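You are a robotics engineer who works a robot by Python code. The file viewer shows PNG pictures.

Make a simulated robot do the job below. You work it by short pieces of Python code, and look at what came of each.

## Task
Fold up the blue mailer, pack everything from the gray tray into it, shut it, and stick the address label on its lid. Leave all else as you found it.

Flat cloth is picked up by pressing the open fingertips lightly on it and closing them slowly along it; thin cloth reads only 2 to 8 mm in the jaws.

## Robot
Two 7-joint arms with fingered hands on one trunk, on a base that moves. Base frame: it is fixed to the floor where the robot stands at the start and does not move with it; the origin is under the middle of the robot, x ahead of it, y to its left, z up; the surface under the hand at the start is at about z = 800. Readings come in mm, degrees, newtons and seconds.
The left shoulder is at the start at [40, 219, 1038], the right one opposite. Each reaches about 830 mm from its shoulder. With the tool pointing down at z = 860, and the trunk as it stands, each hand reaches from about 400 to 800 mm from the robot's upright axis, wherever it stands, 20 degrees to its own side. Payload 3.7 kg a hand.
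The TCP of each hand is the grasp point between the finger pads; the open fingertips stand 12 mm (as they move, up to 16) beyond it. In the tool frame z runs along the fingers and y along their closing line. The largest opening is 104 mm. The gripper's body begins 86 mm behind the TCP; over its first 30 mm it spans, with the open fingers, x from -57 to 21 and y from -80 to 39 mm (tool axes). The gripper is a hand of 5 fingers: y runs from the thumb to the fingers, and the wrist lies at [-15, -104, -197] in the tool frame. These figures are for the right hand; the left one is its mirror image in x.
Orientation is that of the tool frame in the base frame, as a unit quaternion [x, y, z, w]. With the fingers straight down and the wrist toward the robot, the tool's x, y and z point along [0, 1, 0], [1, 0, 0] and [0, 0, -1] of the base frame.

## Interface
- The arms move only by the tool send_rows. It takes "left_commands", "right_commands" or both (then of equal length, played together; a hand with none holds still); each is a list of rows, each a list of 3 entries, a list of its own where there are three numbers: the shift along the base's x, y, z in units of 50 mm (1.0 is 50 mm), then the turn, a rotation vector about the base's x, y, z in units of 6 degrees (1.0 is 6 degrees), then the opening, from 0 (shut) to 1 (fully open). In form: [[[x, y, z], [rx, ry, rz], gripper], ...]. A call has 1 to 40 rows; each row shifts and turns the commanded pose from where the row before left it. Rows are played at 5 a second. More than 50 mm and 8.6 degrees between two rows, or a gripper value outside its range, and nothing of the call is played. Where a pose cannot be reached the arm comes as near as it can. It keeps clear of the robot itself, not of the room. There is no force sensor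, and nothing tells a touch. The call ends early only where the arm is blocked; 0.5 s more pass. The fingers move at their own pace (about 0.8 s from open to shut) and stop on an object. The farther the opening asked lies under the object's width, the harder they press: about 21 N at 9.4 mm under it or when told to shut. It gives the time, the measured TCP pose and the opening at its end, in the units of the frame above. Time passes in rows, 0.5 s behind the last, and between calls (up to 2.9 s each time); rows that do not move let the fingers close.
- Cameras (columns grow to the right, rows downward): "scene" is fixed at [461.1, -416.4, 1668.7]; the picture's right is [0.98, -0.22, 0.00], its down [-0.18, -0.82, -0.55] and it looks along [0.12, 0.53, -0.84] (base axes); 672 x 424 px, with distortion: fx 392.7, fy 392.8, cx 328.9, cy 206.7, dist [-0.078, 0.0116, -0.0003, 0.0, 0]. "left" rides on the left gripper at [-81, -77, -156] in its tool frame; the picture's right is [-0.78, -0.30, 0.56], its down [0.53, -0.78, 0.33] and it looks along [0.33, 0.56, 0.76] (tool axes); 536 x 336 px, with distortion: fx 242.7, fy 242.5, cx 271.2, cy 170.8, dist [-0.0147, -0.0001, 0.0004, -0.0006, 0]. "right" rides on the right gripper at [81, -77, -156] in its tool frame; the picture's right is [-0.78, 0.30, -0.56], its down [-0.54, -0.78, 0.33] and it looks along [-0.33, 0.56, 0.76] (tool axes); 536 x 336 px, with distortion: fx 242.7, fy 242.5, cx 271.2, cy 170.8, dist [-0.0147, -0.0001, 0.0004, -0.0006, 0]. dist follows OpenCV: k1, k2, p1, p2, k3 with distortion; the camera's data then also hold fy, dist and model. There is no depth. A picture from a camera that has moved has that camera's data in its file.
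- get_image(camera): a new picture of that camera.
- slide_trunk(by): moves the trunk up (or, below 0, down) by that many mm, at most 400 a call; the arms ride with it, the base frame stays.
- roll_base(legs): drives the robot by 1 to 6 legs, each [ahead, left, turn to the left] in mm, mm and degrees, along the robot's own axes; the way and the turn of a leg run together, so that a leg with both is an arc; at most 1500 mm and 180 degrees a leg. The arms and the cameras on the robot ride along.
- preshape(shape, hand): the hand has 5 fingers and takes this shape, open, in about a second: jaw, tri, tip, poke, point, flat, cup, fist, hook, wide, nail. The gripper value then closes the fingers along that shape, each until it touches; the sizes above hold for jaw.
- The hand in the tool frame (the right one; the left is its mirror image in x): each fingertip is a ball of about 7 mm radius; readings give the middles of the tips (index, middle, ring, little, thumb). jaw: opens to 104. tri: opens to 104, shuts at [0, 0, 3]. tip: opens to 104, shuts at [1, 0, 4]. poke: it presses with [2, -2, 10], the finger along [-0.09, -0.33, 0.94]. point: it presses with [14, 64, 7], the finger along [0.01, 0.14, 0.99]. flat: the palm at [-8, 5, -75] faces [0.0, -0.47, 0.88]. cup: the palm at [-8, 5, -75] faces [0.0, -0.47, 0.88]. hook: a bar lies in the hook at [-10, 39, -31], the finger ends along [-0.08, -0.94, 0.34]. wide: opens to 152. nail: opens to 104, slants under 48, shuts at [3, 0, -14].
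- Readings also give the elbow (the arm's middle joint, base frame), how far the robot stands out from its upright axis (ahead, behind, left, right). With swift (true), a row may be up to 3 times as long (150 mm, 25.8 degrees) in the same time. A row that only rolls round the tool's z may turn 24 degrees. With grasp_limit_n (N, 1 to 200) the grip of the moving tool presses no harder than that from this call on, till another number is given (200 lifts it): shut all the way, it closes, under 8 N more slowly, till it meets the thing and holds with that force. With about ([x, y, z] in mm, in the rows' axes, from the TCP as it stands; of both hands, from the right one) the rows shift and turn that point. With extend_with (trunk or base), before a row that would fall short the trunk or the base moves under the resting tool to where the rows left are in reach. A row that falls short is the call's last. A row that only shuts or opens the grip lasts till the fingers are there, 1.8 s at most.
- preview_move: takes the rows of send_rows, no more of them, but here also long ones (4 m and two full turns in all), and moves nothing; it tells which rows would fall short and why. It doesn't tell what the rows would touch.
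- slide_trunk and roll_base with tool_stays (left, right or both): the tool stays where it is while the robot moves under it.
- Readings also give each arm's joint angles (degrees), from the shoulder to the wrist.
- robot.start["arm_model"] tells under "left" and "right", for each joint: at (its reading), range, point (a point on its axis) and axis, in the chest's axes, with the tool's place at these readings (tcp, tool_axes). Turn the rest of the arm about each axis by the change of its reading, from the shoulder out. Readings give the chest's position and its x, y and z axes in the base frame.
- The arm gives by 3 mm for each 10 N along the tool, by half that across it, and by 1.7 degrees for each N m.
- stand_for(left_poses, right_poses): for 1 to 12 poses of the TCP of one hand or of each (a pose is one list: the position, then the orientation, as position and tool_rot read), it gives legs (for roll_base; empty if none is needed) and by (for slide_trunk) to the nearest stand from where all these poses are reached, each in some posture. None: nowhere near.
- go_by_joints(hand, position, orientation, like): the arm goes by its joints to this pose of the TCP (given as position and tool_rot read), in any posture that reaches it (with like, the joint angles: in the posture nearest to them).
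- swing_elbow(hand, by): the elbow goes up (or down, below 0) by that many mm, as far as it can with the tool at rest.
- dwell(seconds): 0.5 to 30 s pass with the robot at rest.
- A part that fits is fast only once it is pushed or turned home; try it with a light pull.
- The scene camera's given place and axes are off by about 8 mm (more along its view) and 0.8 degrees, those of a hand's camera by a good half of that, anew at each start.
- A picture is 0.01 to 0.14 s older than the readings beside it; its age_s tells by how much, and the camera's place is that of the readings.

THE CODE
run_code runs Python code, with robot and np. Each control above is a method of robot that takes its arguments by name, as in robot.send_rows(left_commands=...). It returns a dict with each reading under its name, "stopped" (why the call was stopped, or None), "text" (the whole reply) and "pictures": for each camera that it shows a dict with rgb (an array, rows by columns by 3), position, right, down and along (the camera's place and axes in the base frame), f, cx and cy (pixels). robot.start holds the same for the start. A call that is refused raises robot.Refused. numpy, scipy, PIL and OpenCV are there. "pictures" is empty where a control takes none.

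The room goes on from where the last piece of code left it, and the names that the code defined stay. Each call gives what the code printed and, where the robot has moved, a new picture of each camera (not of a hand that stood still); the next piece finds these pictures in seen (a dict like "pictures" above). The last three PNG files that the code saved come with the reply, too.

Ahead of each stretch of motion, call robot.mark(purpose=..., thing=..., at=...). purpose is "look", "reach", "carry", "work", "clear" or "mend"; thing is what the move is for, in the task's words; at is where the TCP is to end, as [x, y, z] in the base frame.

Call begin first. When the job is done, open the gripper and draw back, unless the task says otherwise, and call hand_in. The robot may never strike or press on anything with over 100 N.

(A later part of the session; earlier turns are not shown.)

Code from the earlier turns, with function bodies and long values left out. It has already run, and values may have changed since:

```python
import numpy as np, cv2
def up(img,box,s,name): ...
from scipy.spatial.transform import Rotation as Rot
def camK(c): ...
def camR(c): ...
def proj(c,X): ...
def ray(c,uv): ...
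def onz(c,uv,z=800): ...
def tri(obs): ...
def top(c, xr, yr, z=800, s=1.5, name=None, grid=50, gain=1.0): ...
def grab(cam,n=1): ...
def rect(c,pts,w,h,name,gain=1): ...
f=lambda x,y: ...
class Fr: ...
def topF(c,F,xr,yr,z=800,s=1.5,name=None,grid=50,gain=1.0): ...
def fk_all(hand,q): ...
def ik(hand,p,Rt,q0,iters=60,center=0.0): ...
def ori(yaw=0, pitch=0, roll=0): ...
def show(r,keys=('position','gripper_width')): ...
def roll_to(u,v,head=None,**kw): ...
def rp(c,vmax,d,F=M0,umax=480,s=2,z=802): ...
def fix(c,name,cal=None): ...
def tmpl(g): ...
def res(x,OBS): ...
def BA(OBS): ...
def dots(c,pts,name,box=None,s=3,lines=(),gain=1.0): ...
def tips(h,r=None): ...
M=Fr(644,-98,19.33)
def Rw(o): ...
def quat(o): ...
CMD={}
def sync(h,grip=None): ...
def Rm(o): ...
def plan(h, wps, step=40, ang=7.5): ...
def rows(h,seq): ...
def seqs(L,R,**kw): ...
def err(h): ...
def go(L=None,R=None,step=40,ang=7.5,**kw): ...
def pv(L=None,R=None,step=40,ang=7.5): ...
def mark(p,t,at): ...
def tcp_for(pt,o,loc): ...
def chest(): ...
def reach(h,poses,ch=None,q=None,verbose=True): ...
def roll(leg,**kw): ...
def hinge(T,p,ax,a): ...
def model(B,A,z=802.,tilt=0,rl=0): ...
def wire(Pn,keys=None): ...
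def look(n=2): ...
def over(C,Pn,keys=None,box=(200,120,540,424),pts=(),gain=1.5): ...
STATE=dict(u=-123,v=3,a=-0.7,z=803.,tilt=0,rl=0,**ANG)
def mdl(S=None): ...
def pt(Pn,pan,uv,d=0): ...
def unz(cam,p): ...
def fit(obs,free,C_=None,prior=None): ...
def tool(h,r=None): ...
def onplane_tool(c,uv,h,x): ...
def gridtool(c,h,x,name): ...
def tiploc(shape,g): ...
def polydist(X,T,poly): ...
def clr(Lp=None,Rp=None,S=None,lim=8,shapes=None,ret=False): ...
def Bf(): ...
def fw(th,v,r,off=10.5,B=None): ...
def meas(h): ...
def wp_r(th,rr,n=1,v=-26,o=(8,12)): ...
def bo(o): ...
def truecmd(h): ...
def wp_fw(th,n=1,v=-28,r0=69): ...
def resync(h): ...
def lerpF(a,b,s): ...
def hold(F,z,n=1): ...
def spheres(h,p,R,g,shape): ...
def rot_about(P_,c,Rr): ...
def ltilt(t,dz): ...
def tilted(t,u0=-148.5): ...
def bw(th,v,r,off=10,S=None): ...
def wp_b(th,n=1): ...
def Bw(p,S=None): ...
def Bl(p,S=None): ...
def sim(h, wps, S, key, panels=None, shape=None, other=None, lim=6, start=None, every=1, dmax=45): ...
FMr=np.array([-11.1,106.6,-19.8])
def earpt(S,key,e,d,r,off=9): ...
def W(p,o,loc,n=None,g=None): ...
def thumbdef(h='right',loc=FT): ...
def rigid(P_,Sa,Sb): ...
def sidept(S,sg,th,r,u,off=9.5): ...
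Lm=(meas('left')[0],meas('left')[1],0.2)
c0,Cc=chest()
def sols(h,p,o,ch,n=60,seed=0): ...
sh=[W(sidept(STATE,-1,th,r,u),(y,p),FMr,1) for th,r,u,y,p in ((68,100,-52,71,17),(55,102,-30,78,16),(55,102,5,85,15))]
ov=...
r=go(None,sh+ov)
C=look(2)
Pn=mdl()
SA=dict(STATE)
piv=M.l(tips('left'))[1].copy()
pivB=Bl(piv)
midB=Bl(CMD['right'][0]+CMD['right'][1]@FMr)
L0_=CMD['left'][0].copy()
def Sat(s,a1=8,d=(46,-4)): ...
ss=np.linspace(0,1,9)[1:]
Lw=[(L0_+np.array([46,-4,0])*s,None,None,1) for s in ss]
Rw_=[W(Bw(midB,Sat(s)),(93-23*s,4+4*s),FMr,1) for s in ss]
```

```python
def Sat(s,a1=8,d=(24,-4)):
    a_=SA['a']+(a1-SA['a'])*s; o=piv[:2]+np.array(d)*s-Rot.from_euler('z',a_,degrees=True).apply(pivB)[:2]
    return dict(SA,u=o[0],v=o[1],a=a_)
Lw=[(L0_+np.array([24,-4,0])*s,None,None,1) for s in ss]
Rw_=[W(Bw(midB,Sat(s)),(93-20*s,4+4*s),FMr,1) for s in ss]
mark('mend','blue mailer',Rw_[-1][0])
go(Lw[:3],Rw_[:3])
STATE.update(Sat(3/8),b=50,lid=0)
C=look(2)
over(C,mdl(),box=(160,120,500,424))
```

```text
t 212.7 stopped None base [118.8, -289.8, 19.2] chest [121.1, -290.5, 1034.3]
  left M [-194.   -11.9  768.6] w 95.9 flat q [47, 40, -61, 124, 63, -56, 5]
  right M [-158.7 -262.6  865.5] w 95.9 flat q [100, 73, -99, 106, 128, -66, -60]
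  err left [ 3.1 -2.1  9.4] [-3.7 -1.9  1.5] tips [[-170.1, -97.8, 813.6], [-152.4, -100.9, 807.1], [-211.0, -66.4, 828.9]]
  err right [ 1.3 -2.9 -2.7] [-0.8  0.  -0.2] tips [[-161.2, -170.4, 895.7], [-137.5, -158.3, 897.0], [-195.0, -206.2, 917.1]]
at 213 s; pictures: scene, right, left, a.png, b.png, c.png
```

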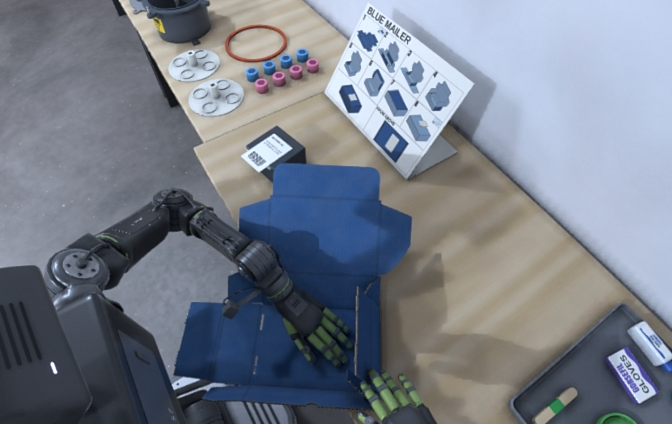

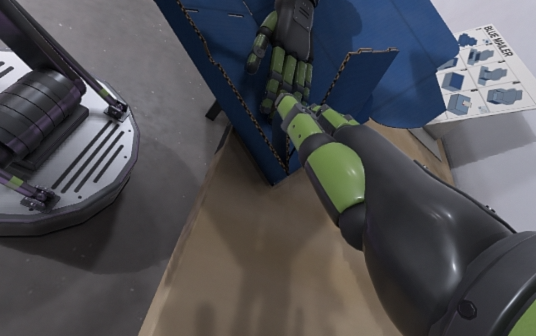

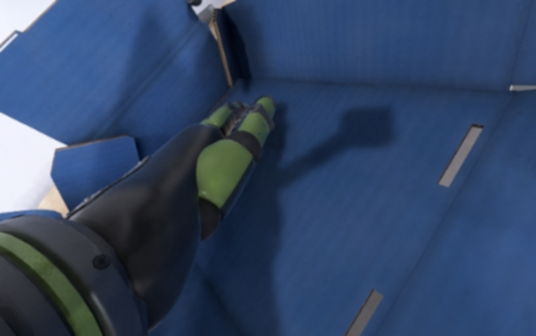

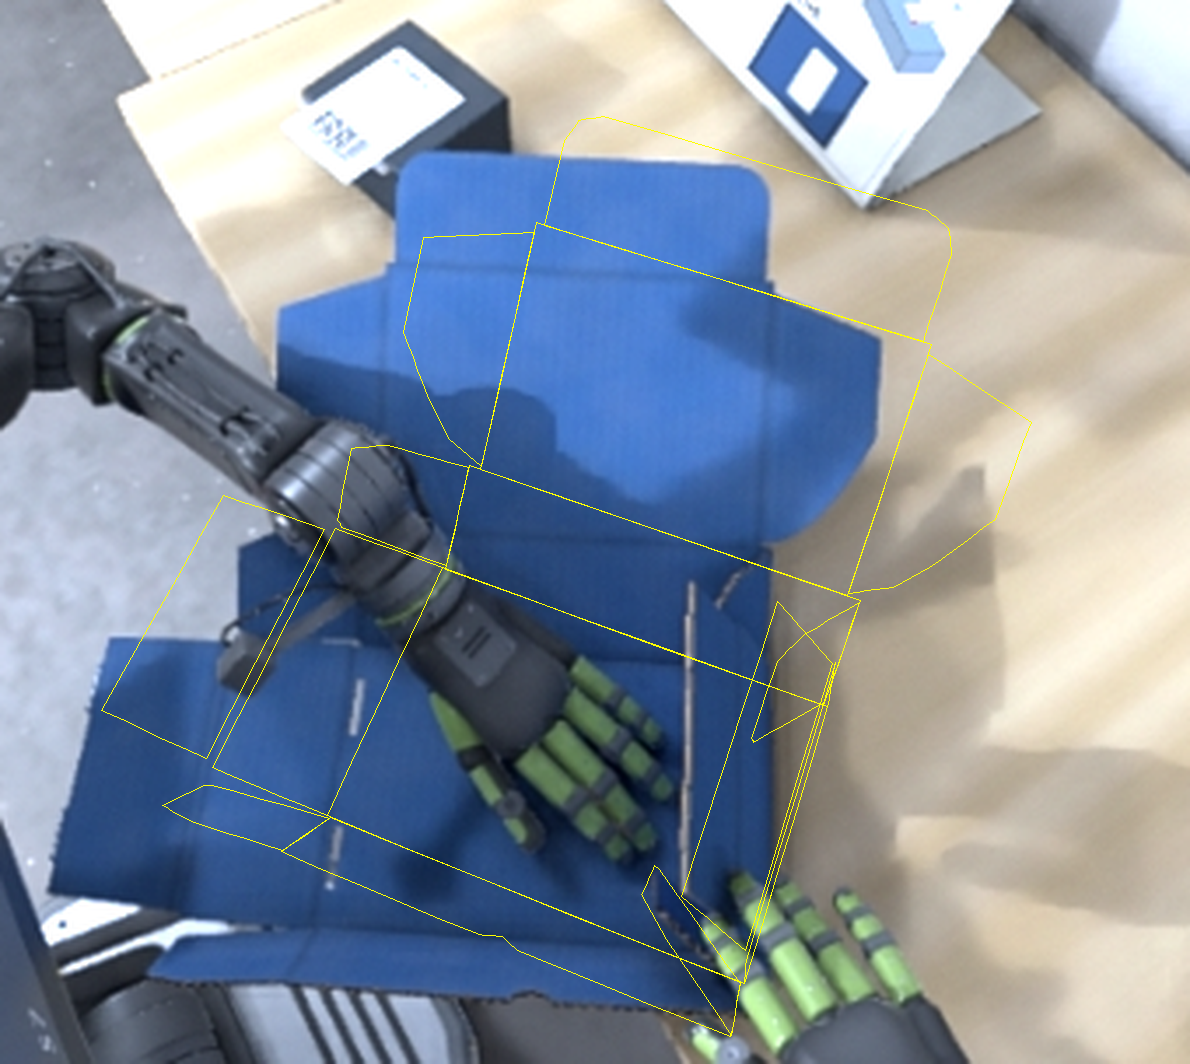

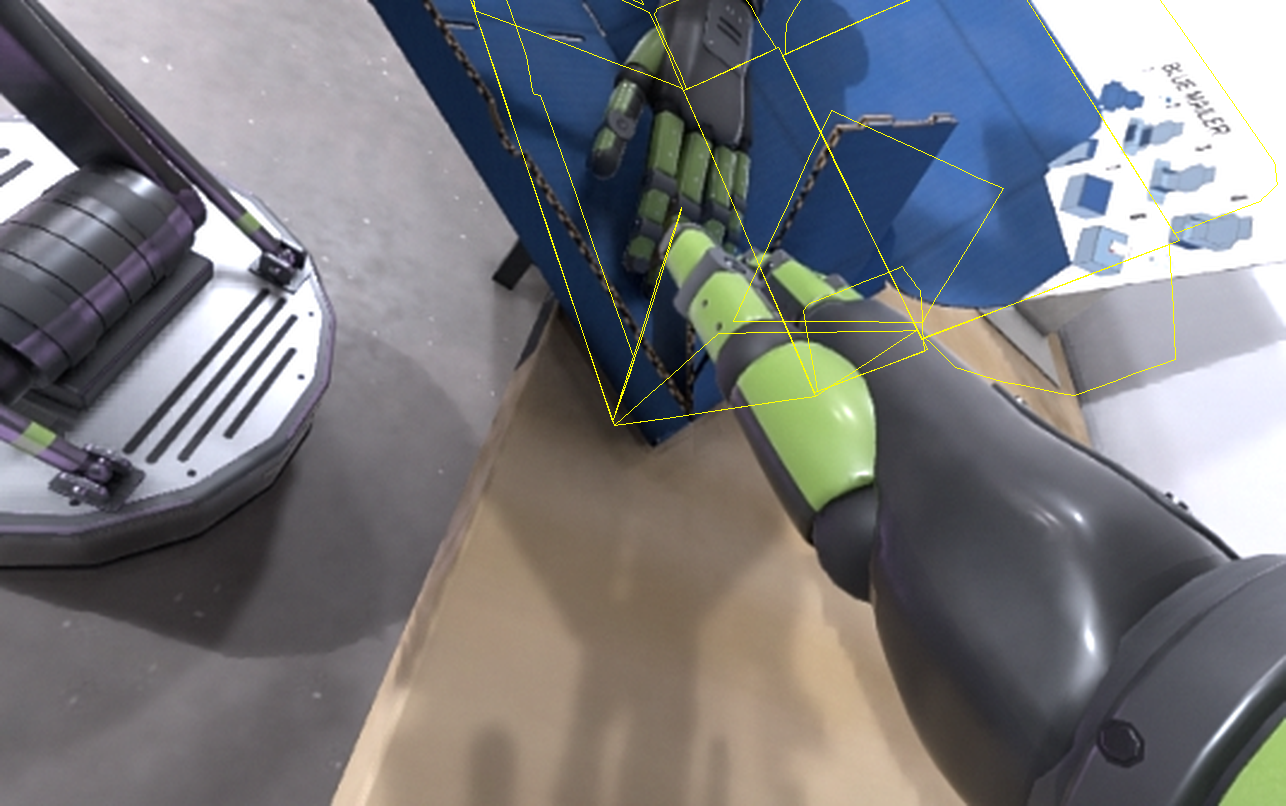

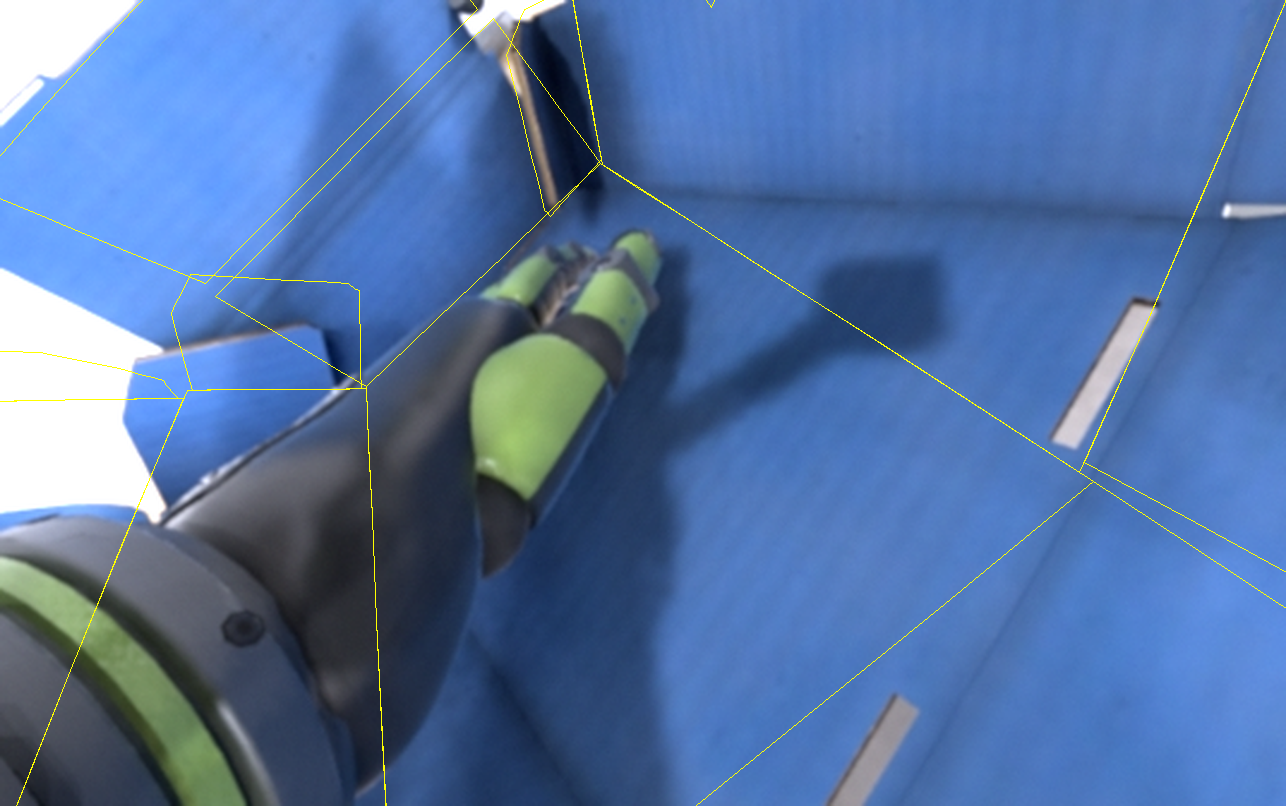

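```python
STATE.update(SA); print(Bl(M.l(tips('right'))).round())
rt=[W(Bw([-66,-135,97]),(87,6),FMr,1),W(Bw([-66,-165,95]),(88,6),FMr,1),W(Bw([-68,-195,88]),(89,7),FMr,1),W(Bw([-72,-222,78]),(89,8),FMr,1),W(Bw([-105,-232,84]),(86,8),FMr,1),W(Bw([-140,-200,120]),(80,10),FMr,2)]
pv(None,rt)
mark('mend','right side wall of the blue mailer',rt[-1][0])
go([(L0_+[2,-1,0],None,None,3)],rt)
STATE.update(sR=50,iR=12,eFR=82,eBR=70)
C=look(2)
over(C,mdl(),box=(160,120,500,424))
```

```text
[[ -88.  -94.   93.]
 [ -64. -106.   95.]
 [ -64. -129.   92.]
 [ -71. -160.  105.]
 [-136.  -87.  115.]]
7 every row is in reach
right fingertips at the last pose, as now bent (base frame): [[617.0, -407.0, 924.0], [638.0, -391.0, 926.0], [659.0, -400.0, 921.0], [685.0, -418.0, 933.0], [593.0, -453.0, 941.0]]
t 215.4 stopped None base [118.8, -289.9, 19.2] chest [119.3, -290.7, 1035.4]
  left M [-201.6  -12.5  768.5] w 95.9 flat q [47, 39, -62, 125, 62, -57, 6]
  right M [-132.  -371.9  885.8] w 0.2 flat q [98, 77, -96, 86, 137, -79, -76]
  err left [ 2.5 -3.2  9.3] [-2.8 -1.7  1.2] tips [[-178.0, -99.2, 812.1], [-152.4, -101.4, 808.0], [-218.7, -67.9, 828.0]]
  err right [1.1 0.7 1.3] [ 0.  -0.   0.1] tips [[-128.5, -283.9, 921.9], [-104.9, -273.7, 922.2], [-164.0, -317.3, 942.1]]
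at 215 s; pictures: scene, right, left, a.png, b.png, c.png
```

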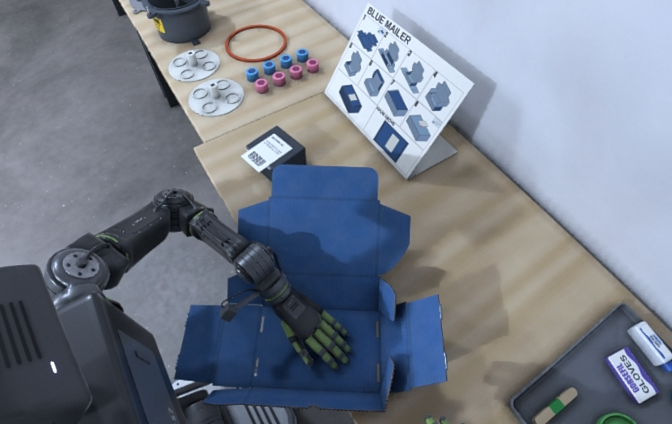

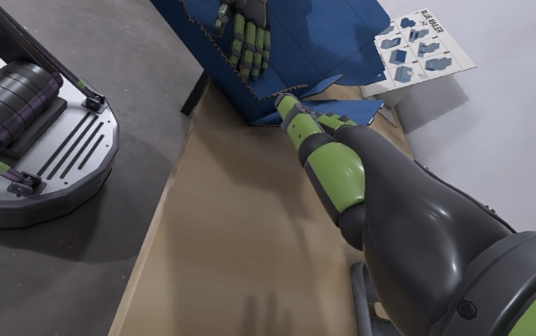

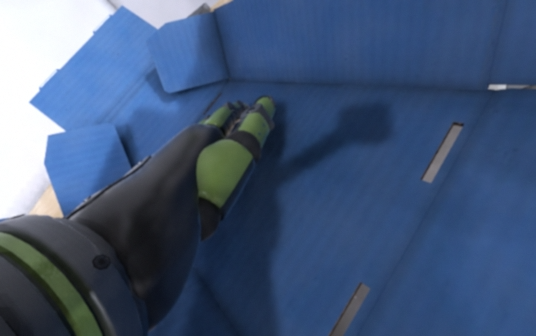

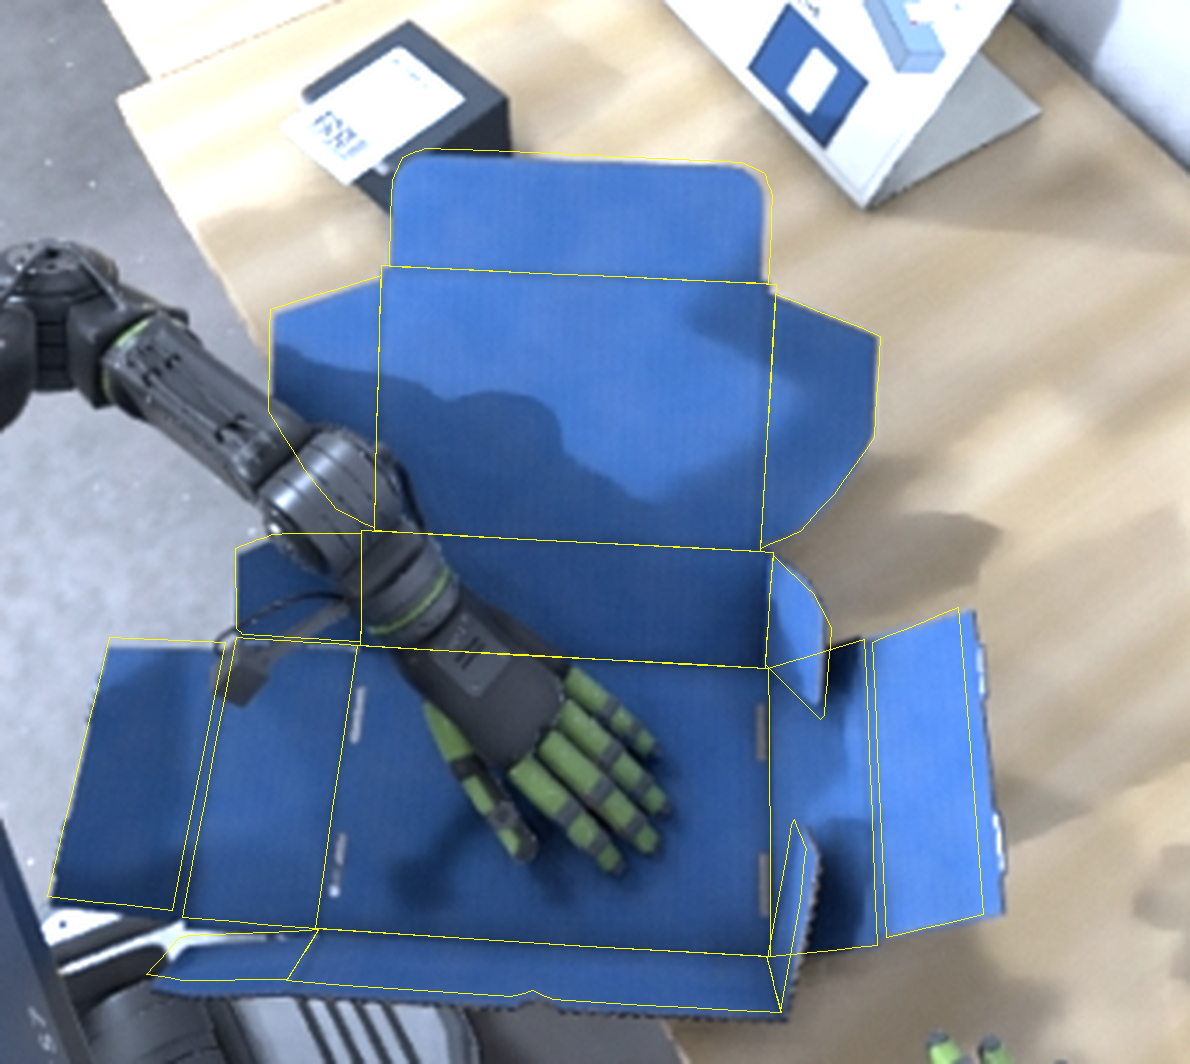

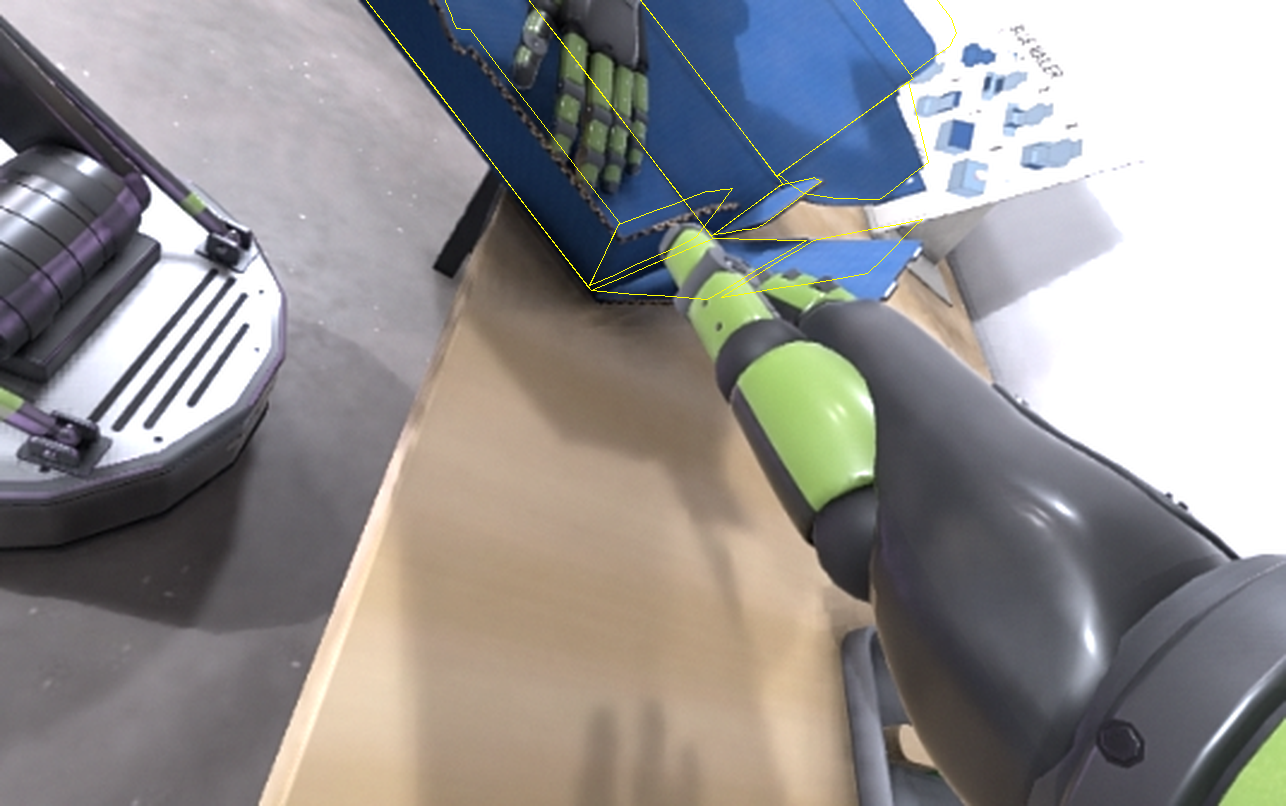

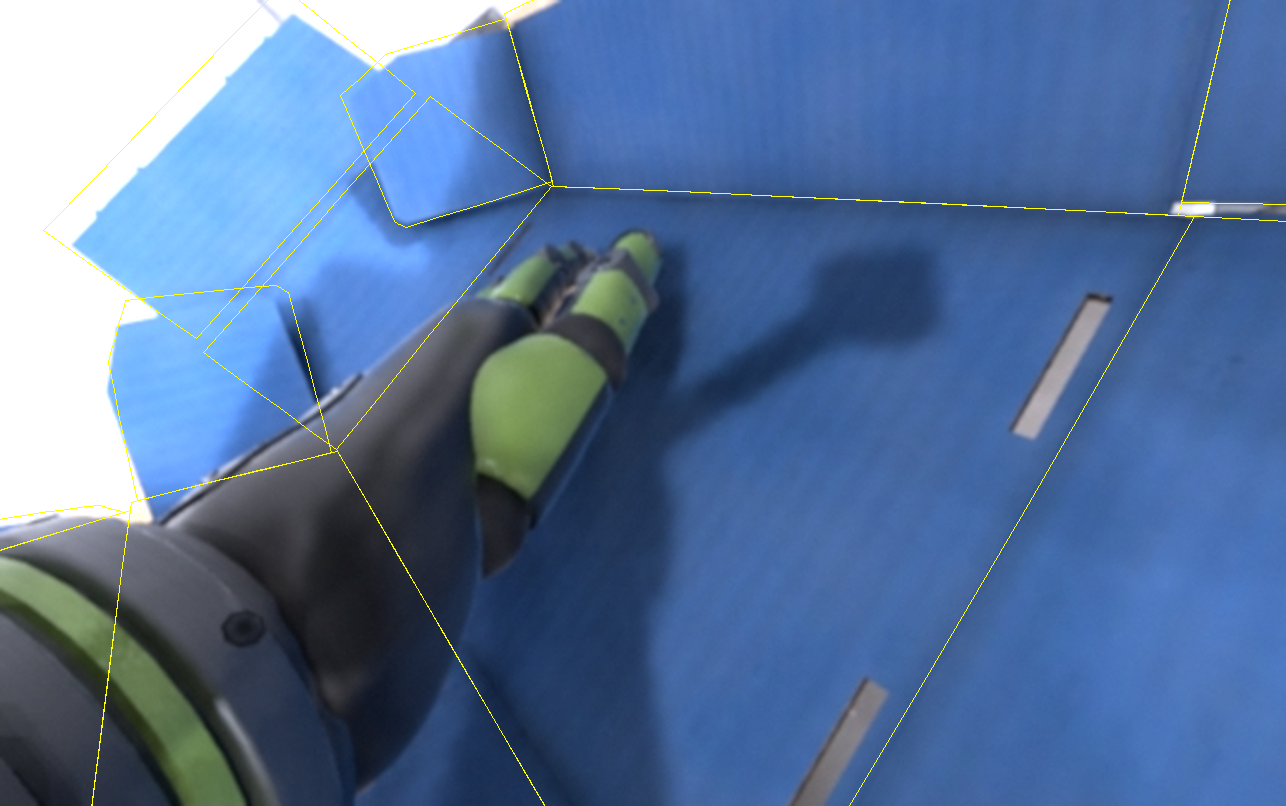

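```python
fit([('scene','lid',(330,121),(380,267)),('scene','lid',(330,-121),(770,290)),('scene','dR',(300,-189.6),(876,343)),('scene','dL',(300,189.6),(271,315)),('scene','base',(-45.3,125.6),(338,865)),('scene','base',(45.3,125.6),(358,714)),('scene','base',(45.3,-125.6),(761,732)),('scene','base',(-45.3,-125.6),(765,885)),('scene','iL',(80,292.7),(108,648)),('scene','iR',(80,-292.7),(973,609)),('scene','iR',(-80,-292.7),(1003,914)),('scene','sR',(85.5,-210),(864,640)),('scene','f',(-163,-129),(786,1020)),('scene','eFR',(-157,-186),(820,858)),('scene','eBR',(146,-210),(828,628)),
('right','sR',(-85.5,-131.5),(592,296)),('right','f',(-163,-129),(620,238)),('right','iR',(80,-292.7),(922,241)),('right','eFR',(-146,-210),(738,205)),('right','eBR',(146,-210),(822,180)),
('left','eBR',(146,-210),(119,326)),('left','base',(-45.3,125.6),(1061,366)),('left','base',(-85.5,131.5),(1178,212)),('left','iR',(80,-292.7),(72,243)),('left','iR',(-80,-292.7),(292,14))],['u','v','a','b','lid','dR','dL','f','eFR','sR','iR','eBR'])
SA=dict(STATE); piv=M.l(tips('left'))[1].copy(); pivB=Bl(piv); print(piv,pivB)
def Sat(s,a1=5,d=(4,0)):
    a_=SA['a']+(a1-SA['a'])*s; o=piv[:2]+np.array(d)*s-Rot.from_euler('z',a_,degrees=True).apply(pivB)[:2]
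    return dict(SA,u=o[0],v=o[1],a=a_)
def frontpt(S,th,v,r,off=9.5):
    t=np.radians(th); return Bw([-85.5-r*np.cos(t)-off*np.sin(t),v,r*np.sin(t)-off*np.cos(t)-1.5],S)
print({k:round(Sat(1)[k],1) for k in 'uva'})
ap=[W(Bw([-175,-60,85],SA),(74,10),FMr,4),W(frontpt(SA,58,85,48,35),(70,10),FMr,4)]
push=[W(frontpt(Sat(s),68,90,48),(70-22*s,10),FMr,1) for s in np.linspace(0,1,8)]
Lm=(meas('left')[0],meas('left')[1],0.2)
for s,w in zip(np.linspace(0,1,8),push): clr(Lm,(w[0],w[1],0.2),dict(Sat(s),f=68),lim=3)
_=reach('right',[(w[0],w[1]) for w in ap+push[::2]+push[-1:]],ch=c0+[-120,0,0])
```

```text
{'u': -183.9, 'v': -47.6, 'a': 54.9, 'b': 40.8, 'lid': -7.6, 'dR': 10.9, 'dL': -91.7, 'f': 59.7, 'eFR': 77.0, 'sR': 44.3, 'iR': 12.0, 'eBR': 71.2} res [36.5 37.6 36.6  0.4 38.8 38.5 38.4 39.2 38.  36.8 37.2 35.7 39.  43.1
 37.8  1.6  2.   3.   1.9  1.8  9.   7.5  4.   0.5  1.4]
[-152.40123408 -101.43045345  808.02426023] [-25.94878525 -56.77808664   5.52426023]
{'u': np.float64(-127.5), 'v': np.float64(-42.6), 'a': 5.0}
LR 80 thumb/ring | l:table 0 middle | l:base index2,middle-2,ring-2 | r:f middle-0,ring3
LR 72 thumb/ring | l:table 0 middle | l:base index2,middle-2,ring-2 | r:f middle-0,ring1
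LR 61 thumb/ring | l:table 0 middle | l:base index2,middle-2,ring-2 | r:f middle-0,ring-0
LR 47 thenar/ring | l:table 0 middle | l:base index2,middle-2,ring-2 | r:f middle-0,ring-2
LR 32 thenar/ring | l:table 0 middle | l:base index2,middle-2,ring-2 | r:f middle-0,ring-3,little1
LR 18 thenar/ring | l:table 0 middle | l:base index2,middle-2,ring-2 | r:f middle-0,ring-5,little-2
LR 4 thenar/ring | l:table 0 middle | l:base index2,middle-2,ring-2 | l:f thenar-2,thumb-0 | r:f middle-0,ring-6,little-6
LR -12 thenar/ring | l:table 0 middle | l:base index2,middle-2,ring-2 | l:f thenar-13,thumb-11 | r:f middle-0,ringP2,ring-8,little-8
right [-274, -320, 849] (74, 10) [80, 82, -81, 103, 129, -64, -64] ok 0 0 elb [-578, -541, 1029] wr [-297, -456, 1026]
right [-379, -205, 785] (70, 10) [62, 88, -80, 136, 101, -36, -35] ok 0 0 elb [-611, -545, 1025] wr [-412, -339, 961]
right [-367, -179, 804] (np.float64(70.0), 10) [58, 82, -71, 137, 95, -40, -24] ok 0 0 elb [-584, -540, 1010] wr [-400, -313, 980]
right [-367, -132, 804] (np.float64(63.714285714285715), 10) [54, 72, -67, 142, 72, -45, 5] ok 1 0 elb [-543, -525, 977] wr [-413, -262, 980]
right [-357, -88, 804] (np.float64(57.42857142857143), 10) [53, 59, -65, 142, 56, -56, 24] ERR 5 1 elb [-492, -491, 935] wr [-411, -212, 979]
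right [-337, -48, 804] (np.float64(51.14285714285714), 10) [53, 46, -66, 140, 44, -67, 37] ok 0 0 elb [-449, -446, 905] wr [-411, -164, 980]
right [-323, -31, 804] (np.float64(48.0), 10) [55, 41, -67, 138, 41, -71, 41] ok 0 0 elb [-431, -424, 899] wr [-404, -143, 980]
at 215 s; pictures: none, as the robot has not moved
```

```python
BOX=[200,120]
def unz(cam,px):
    px=np.array(px,float)
    return (px+0.5)/3.5-0.5+BOX if cam=='scene' else (px+0.5)/2.4-0.5
_over=over
def over(C,Pn=None,keys=None,box=(200,120,540,424),pts=(),gain=1.5):
    BOX[:]=box[:2]; _over(C,Pn or mdl(),keys,box,pts,gain)
BOX[:]=[160,120]
STATE.update(dL=0,dR=-5)
fit([('scene','lid',(330,121),(380,267)),('scene','lid',(330,-121),(770,290)),('scene','dR',(300,-189.6),(876,343)),('scene','dL',(300,189.6),(271,315)),('scene','base',(-45.3,125.6),(338,865)),('scene','base',(45.3,125.6),(358,714)),('scene','base',(45.3,-125.6),(761,732)),('scene','base',(-45.3,-125.6),(765,885)),('scene','iL',(80,292.7),(108,648)),('scene','iR',(80,-292.7),(973,609)),('scene','iR',(-80,-292.7),(1003,914)),('scene','sR',(85.5,-210),(864,640)),('scene','f',(-163,-129),(786,1020)),('scene','eFR',(-157,-186),(820,858)),('scene','eBR',(146,-210),(828,628)),
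('right','sR',(-85.5,-131.5),(592,296)),('right','f',(-163,-129),(620,238)),('right','iR',(80,-292.7),(922,241)),('right','eFR',(-146,-210),(738,205)),('right','eBR',(146,-210),(822,180)),
('left','eBR',(146,-210),(119,326)),('left','base',(-45.3,125.6),(1061,366)),('left','base',(-85.5,131.5),(1178,212)),('left','iR',(80,-292.7),(72,243)),('left','iR',(-80,-292.7),(292,14))],['u','v','a','b','lid','dR','dL','f','eFR','sR','iR','eBR'])
SA=dict(STATE); pivB=Bl(piv); print(piv,pivB,{k:round(Sat(1)[k],1) for k in 'uva'})
sv=np.linspace(0,1,8)
ap=[W(Bw([-175,-60,85],SA),(74,10),FMr,4),W(frontpt(SA,58,70,44,35),(72,10),FMr,4)]
push=[W(frontpt(Sat(s),68,72,44,9.5+7*s),(72-22*s,10),FMr,1) for s in sv]
Lp=[rot_about(Lm,piv,Rot.from_euler('z',-16*max(0,(s-0.3)/0.7),degrees=True).as_matrix()) for s in sv]
for s,w,l in zip(sv,push,Lp): clr(l,(w[0],w[1],0.2),dict(Sat(s),f=68,b=50),lim=3)
_=reach('right',[(w[0],w[1]) for w in ap+push[::2]+push[-1:]],ch=c0+[-130,0,0])
_=reach('left',[(l[0],l[1]) for l in Lp[::7]],ch=c0+[-130,0,0])
```

```text
{'u': -186.3, 'v': -46.2, 'a': 55.3, 'b': 41.5, 'lid': -4.9, 'dR': -8.1, 'dL': 0.7, 'f': 60.1, 'eFR': 75.4, 'sR': 49.6, 'iR': 1.1, 'eBR': 70.7} res [ 0.2  2.4  2.8  1.1  1.2  1.   0.8  1.   1.6  1.8  1.8  0.8  1.1 14.1
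  1.8  1.4  3.8  1.   1.7  0.3  8.6  3.1  3.   1.7  1.1]
[-152.40123408 -101.43045345  808.02426023] [-26.16391902 -59.32628578   5.52426023] {'u': np.float64(-127.5), 'v': np.float64(-40.0), 'a': 5.0}
LR 71 thumb/ring | l:table 0 middle | l:base index2,middle-2,ring-2 | r:f middle-0,ring2
LR 62 thumb/ring | l:table 0 middle | l:base index2,middle-2,ring-2 | r:f middle1,ring2
LR 54 thumb/ring | l:table 0 middle | l:base index2,middle-2,ring-2 | r:f middle2,ring1
LR 48 thumb/ring | l:table 0 middle | l:base index2,middle-2,ring-2 | r:f middle3,ring1
LR 41 thumb/ring | l:table 0 middle | l:base index2,middle-2,ring-2 | r:f ring0
LR 34 thumb/ring | l:table 0 middle | l:base index2,middle-2,ring-2 | r:f ring-0,little1
LR 26 thenar/ring | l:table 0 middle | l:base index2,middle-2,ring-2 | r:f ring-1,little-2
LR 17 thenar/ring | l:table 0 middle | l:base index2,middle-2,ring-2 | r:f ring-1,little-4
right [-275, -319, 849] (74, 10) [80, 81, -81, 101, 129, -64, -63] ok 0 0 elb [-580, -539, 1028] wr [-299, -455, 1026]
right [-365, -213, 782] (72, 10) [62, 84, -79, 130, 107, -39, -42] ok 0 0 elb [-605, -543, 1017] wr [-393, -349, 958]
right [-350, -189, 800] (np.float64(72.0), 10) [58, 79, -69, 130, 102, -43, -32] ok 0 0 elb [-580, -537, 1002] wr [-379, -325, 976]
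right [-355, -147, 799] (np.float64(65.71428571428571), 10) [55, 73, -66, 136, 80, -44, -6] ok 0 0 elb [-554, -526, 979] wr [-397, -278, 976]
right [-349, -105, 799] (np.float64(59.42857142857143), 10) [52, 62, -64, 139, 62, -51, 15] ok 0 0 elb [-516, -501, 944] wr [-406, -231, 975]
right [-335, -67, 798] (np.float64(53.14285714285714), 10) [52, 51, -64, 138, 49, -61, 29] ok 0 0 elb [-476, -463, 912] wr [-405, -185, 974]
right [-324, -49, 798] (np.float64(50.0), 10) [53, 45, -65, 136, 45, -66, 34] ok 0 0 elb [-459, -442, 901] wr [-401, -164, 974]
left [-202, -12, 768]  [56, 30, -60, 94, 79, -57, -17] ok 0 0 elb [-410, 352, 888] wr [-225, 129, 940]
left [-175, -2, 768]  [60, 23, -57, 76, 94, -68, -46] ok 0 0 elb [-388, 319, 897] wr [-159, 140, 940]
at 215 s; pictures: none, as the robot has not moved
```

```python
Lkeep=[CMD['left'][0].copy(),CMD['left'][1].copy(),CMD['left'][2]]
mark('mend','blue mailer',ap[0][0])
r=roll([-130,0,0],tool_stays='left')
sync('left'); sync('right'); resync('left'); resync('right')
print(CMD['left'][0],Lkeep[0],err('left'),CMD['right'][0])
C=look(2); over(C,box=(160,120,500,424))
```

```text
t 219.3 stopped None base [-3.9, -332.1, 18.8] chest [-3.9, -332.3, 1037.3]
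  left M [-202.4  -11.1  767. ] w 95.9 flat q [55, 30, -59, 95, 78, -57, -16]
  right M [-261.7 -372.3  885.6] w 0.2 flat q [98, 77, -96, 86, 137, -79, -76]
robot M [-688.9   -6.4    0. ] -0.5 (array([ 1.7, -1.9,  7.8]), array([-2.7, -1.5,  1.2])) (array([3.8, 2.5, 1.1]), array([ 0. , -0. ,  0.5]))
[-201.61909017  -10.99702823  767.34562249] [-204.0955903    -9.27609268  759.19071007] (array([-0.8, -0.1, -0.3]), array([0., 0., 0.])) [-261.64774607 -372.06599801  885.90156717]
at 219 s; pictures: scene, right, a.png, b.png, c.png
```

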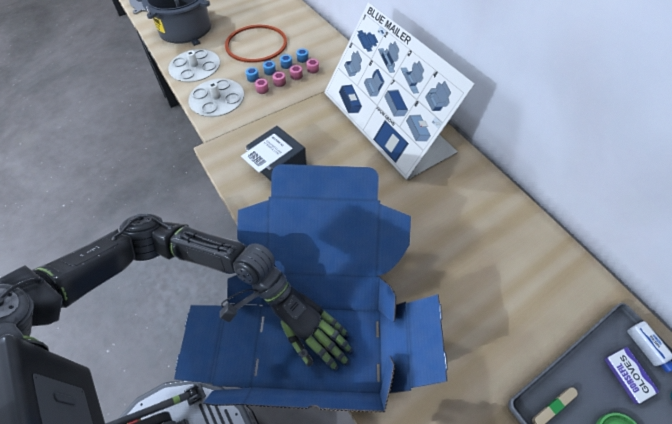

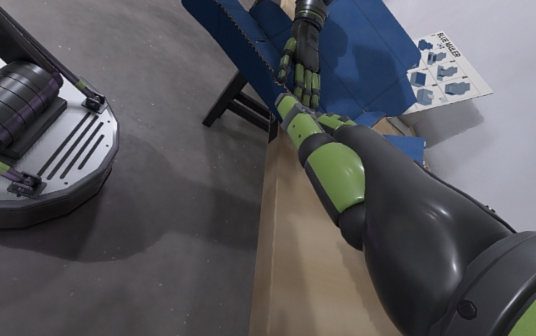

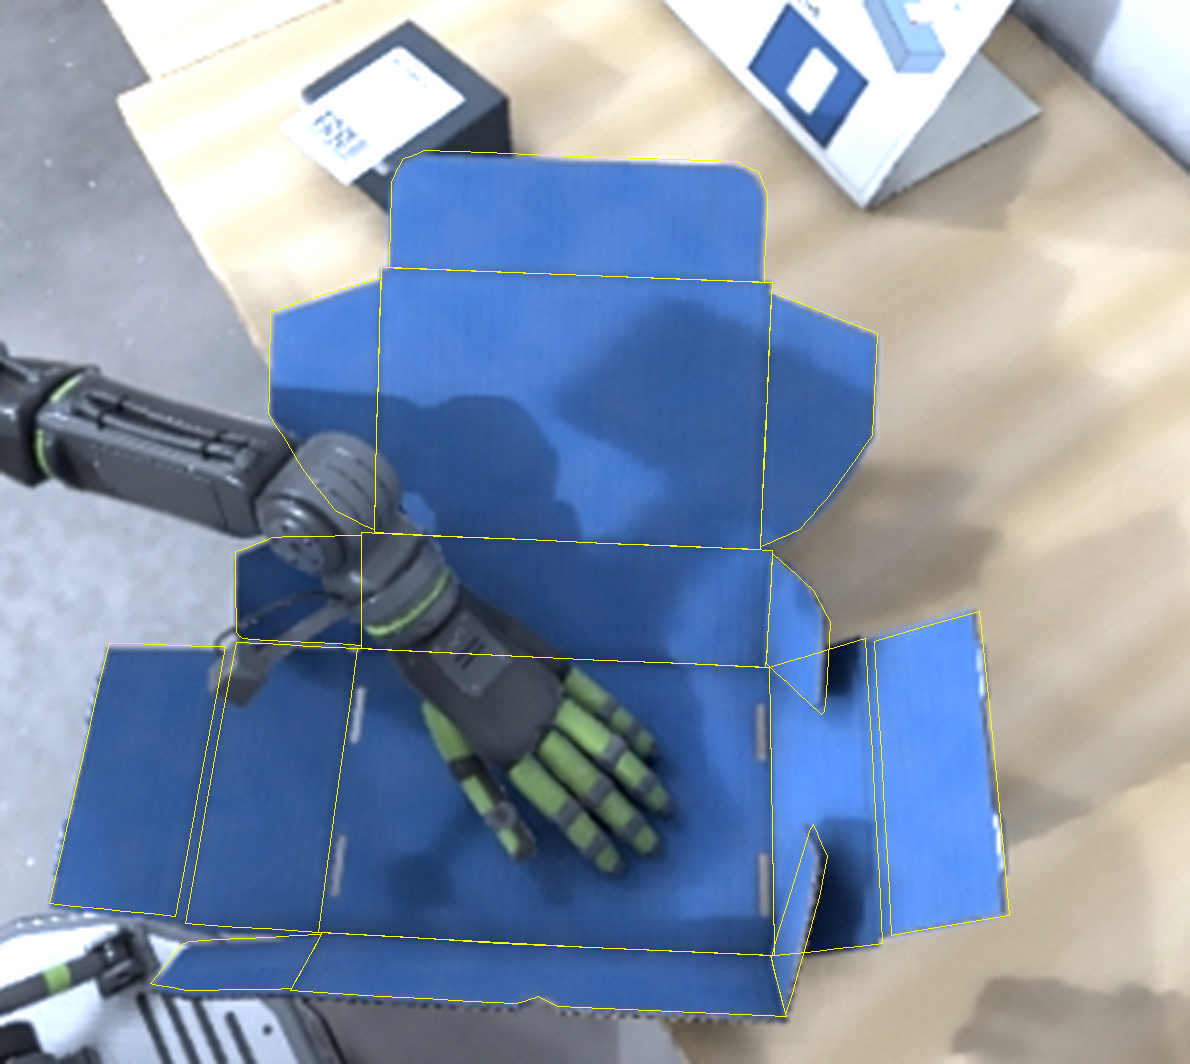

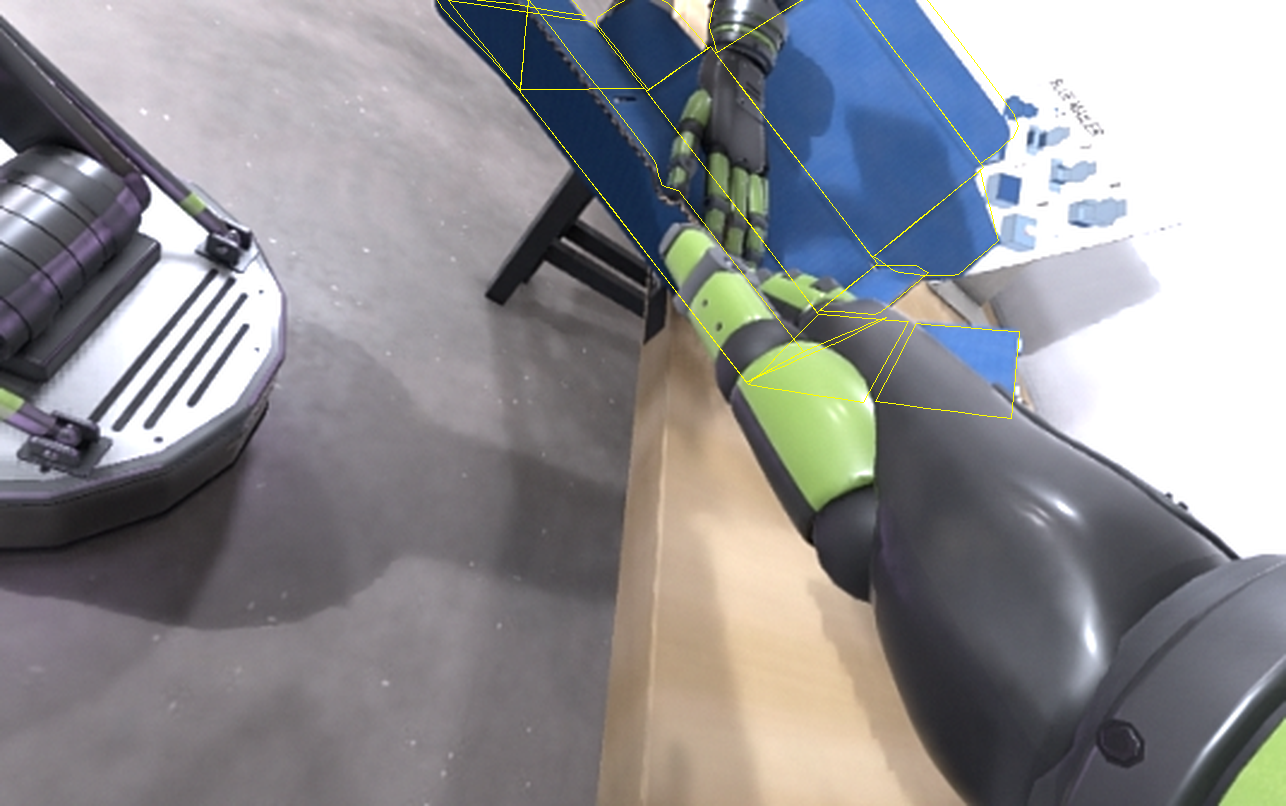

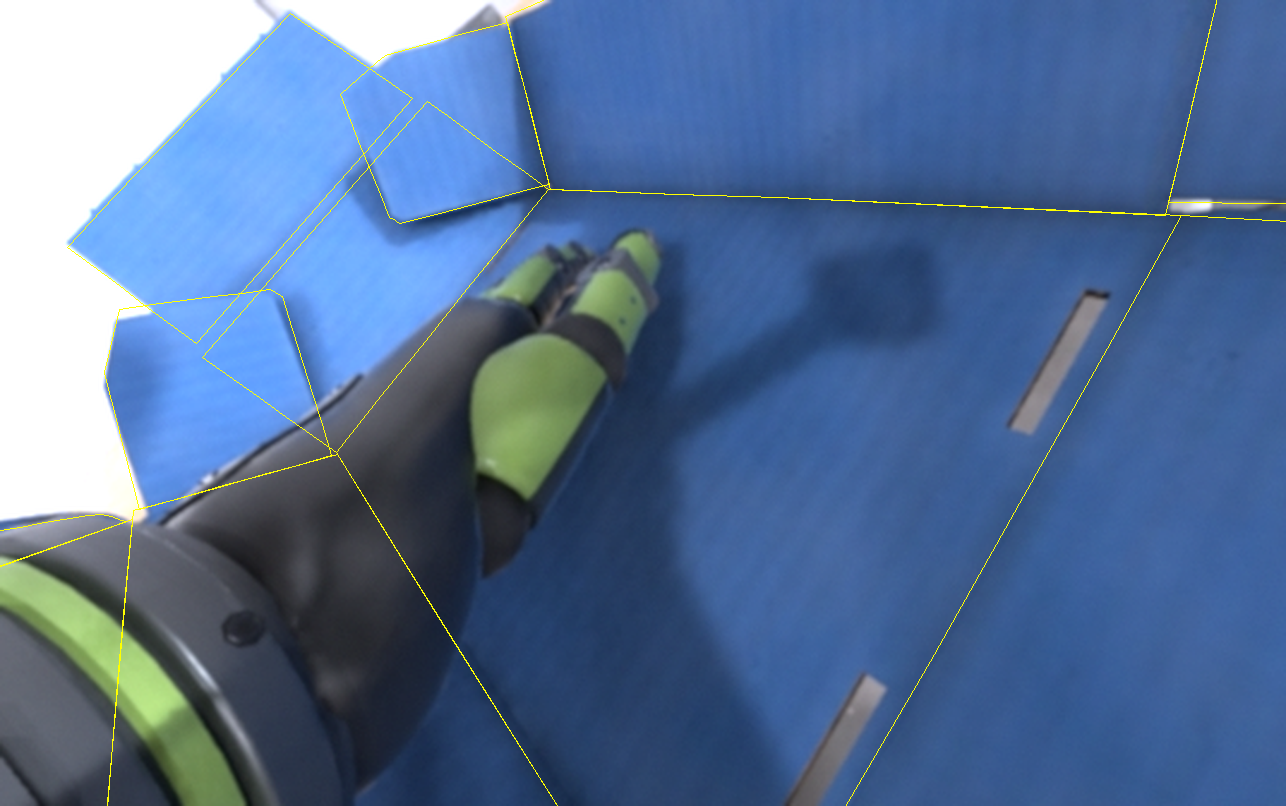

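```python
Lh=((CMD['left'][0]*0.4+Lkeep[0]*0.6),Rot.from_rotvec(0.6*Rot.from_matrix(Lkeep[1]@CMD['left'][1].T).as_rotvec()).as_matrix()@CMD['left'][1],CMD['left'][2])
Lp=[rot_about(Lh,piv,Rot.from_euler('z',-16*max(0,(s-0.3)/0.7),degrees=True).as_matrix()) for s in sv]
ap=[W(Bw([-180,-20,75],SA),(74,10),FMr,3),W(frontpt(SA,58,66,44,32),(72,10),FMr,2)]
Lw=[(Lh[0],Lh[1],None,5)]+[(l[0],l[1],None,1) for l in Lp]
pv(Lw,ap+push)
mark('mend','blue mailer',push[-1][0])
go(Lw[:5],ap+push[:4])
STATE.update(Sat(sv[3]),f=66)
C=look(2); over(C,box=(160,120,500,424))
```

```text
14 every row is in reach
left fingertips at the last pose, as now bent (base frame): [[506.0, -243.0, 803.0], [531.0, -245.0, 799.0], [549.0, -228.0, 803.0], [560.0, -196.0, 805.0], [465.0, -214.0, 821.0]]
right fingertips at the last pose, as now bent (base frame): [[375.0, -165.0, 833.0], [399.0, -161.0, 834.0], [416.0, -179.0, 834.0], [429.0, -208.0, 846.0], [333.0, -192.0, 853.0]]
t 221.8 stopped None base [-3.9, -332.2, 18.8] chest [-4.0, -332.0, 1037.4]
  left M [-195.9   -8.9  768.7] w 95.9 flat q [56, 29, -58, 92, 82, -58, -23]
  right M [-353.3 -126.2  798.8] w 0.2 flat q [91, 69, -106, 138, 70, -33, 12]
  err left [ 2.5 -1.4  6.2] [-2.1 -1.1  0.8] tips [[-176.8, -96.4, 812.8], [-150.5, -99.9, 807.2], [-215.8, -63.0, 828.5]]
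  err right [-0.3 -0.3 -0.3] [0.1 0.2 0.2] tips [[-323.5, -43.4, 834.9], [-297.2, -41.9, 833.4], [-367.2, -64.7, 855.3]]
at 222 s; pictures: scene, right, left, a.png, b.png, c.png
```

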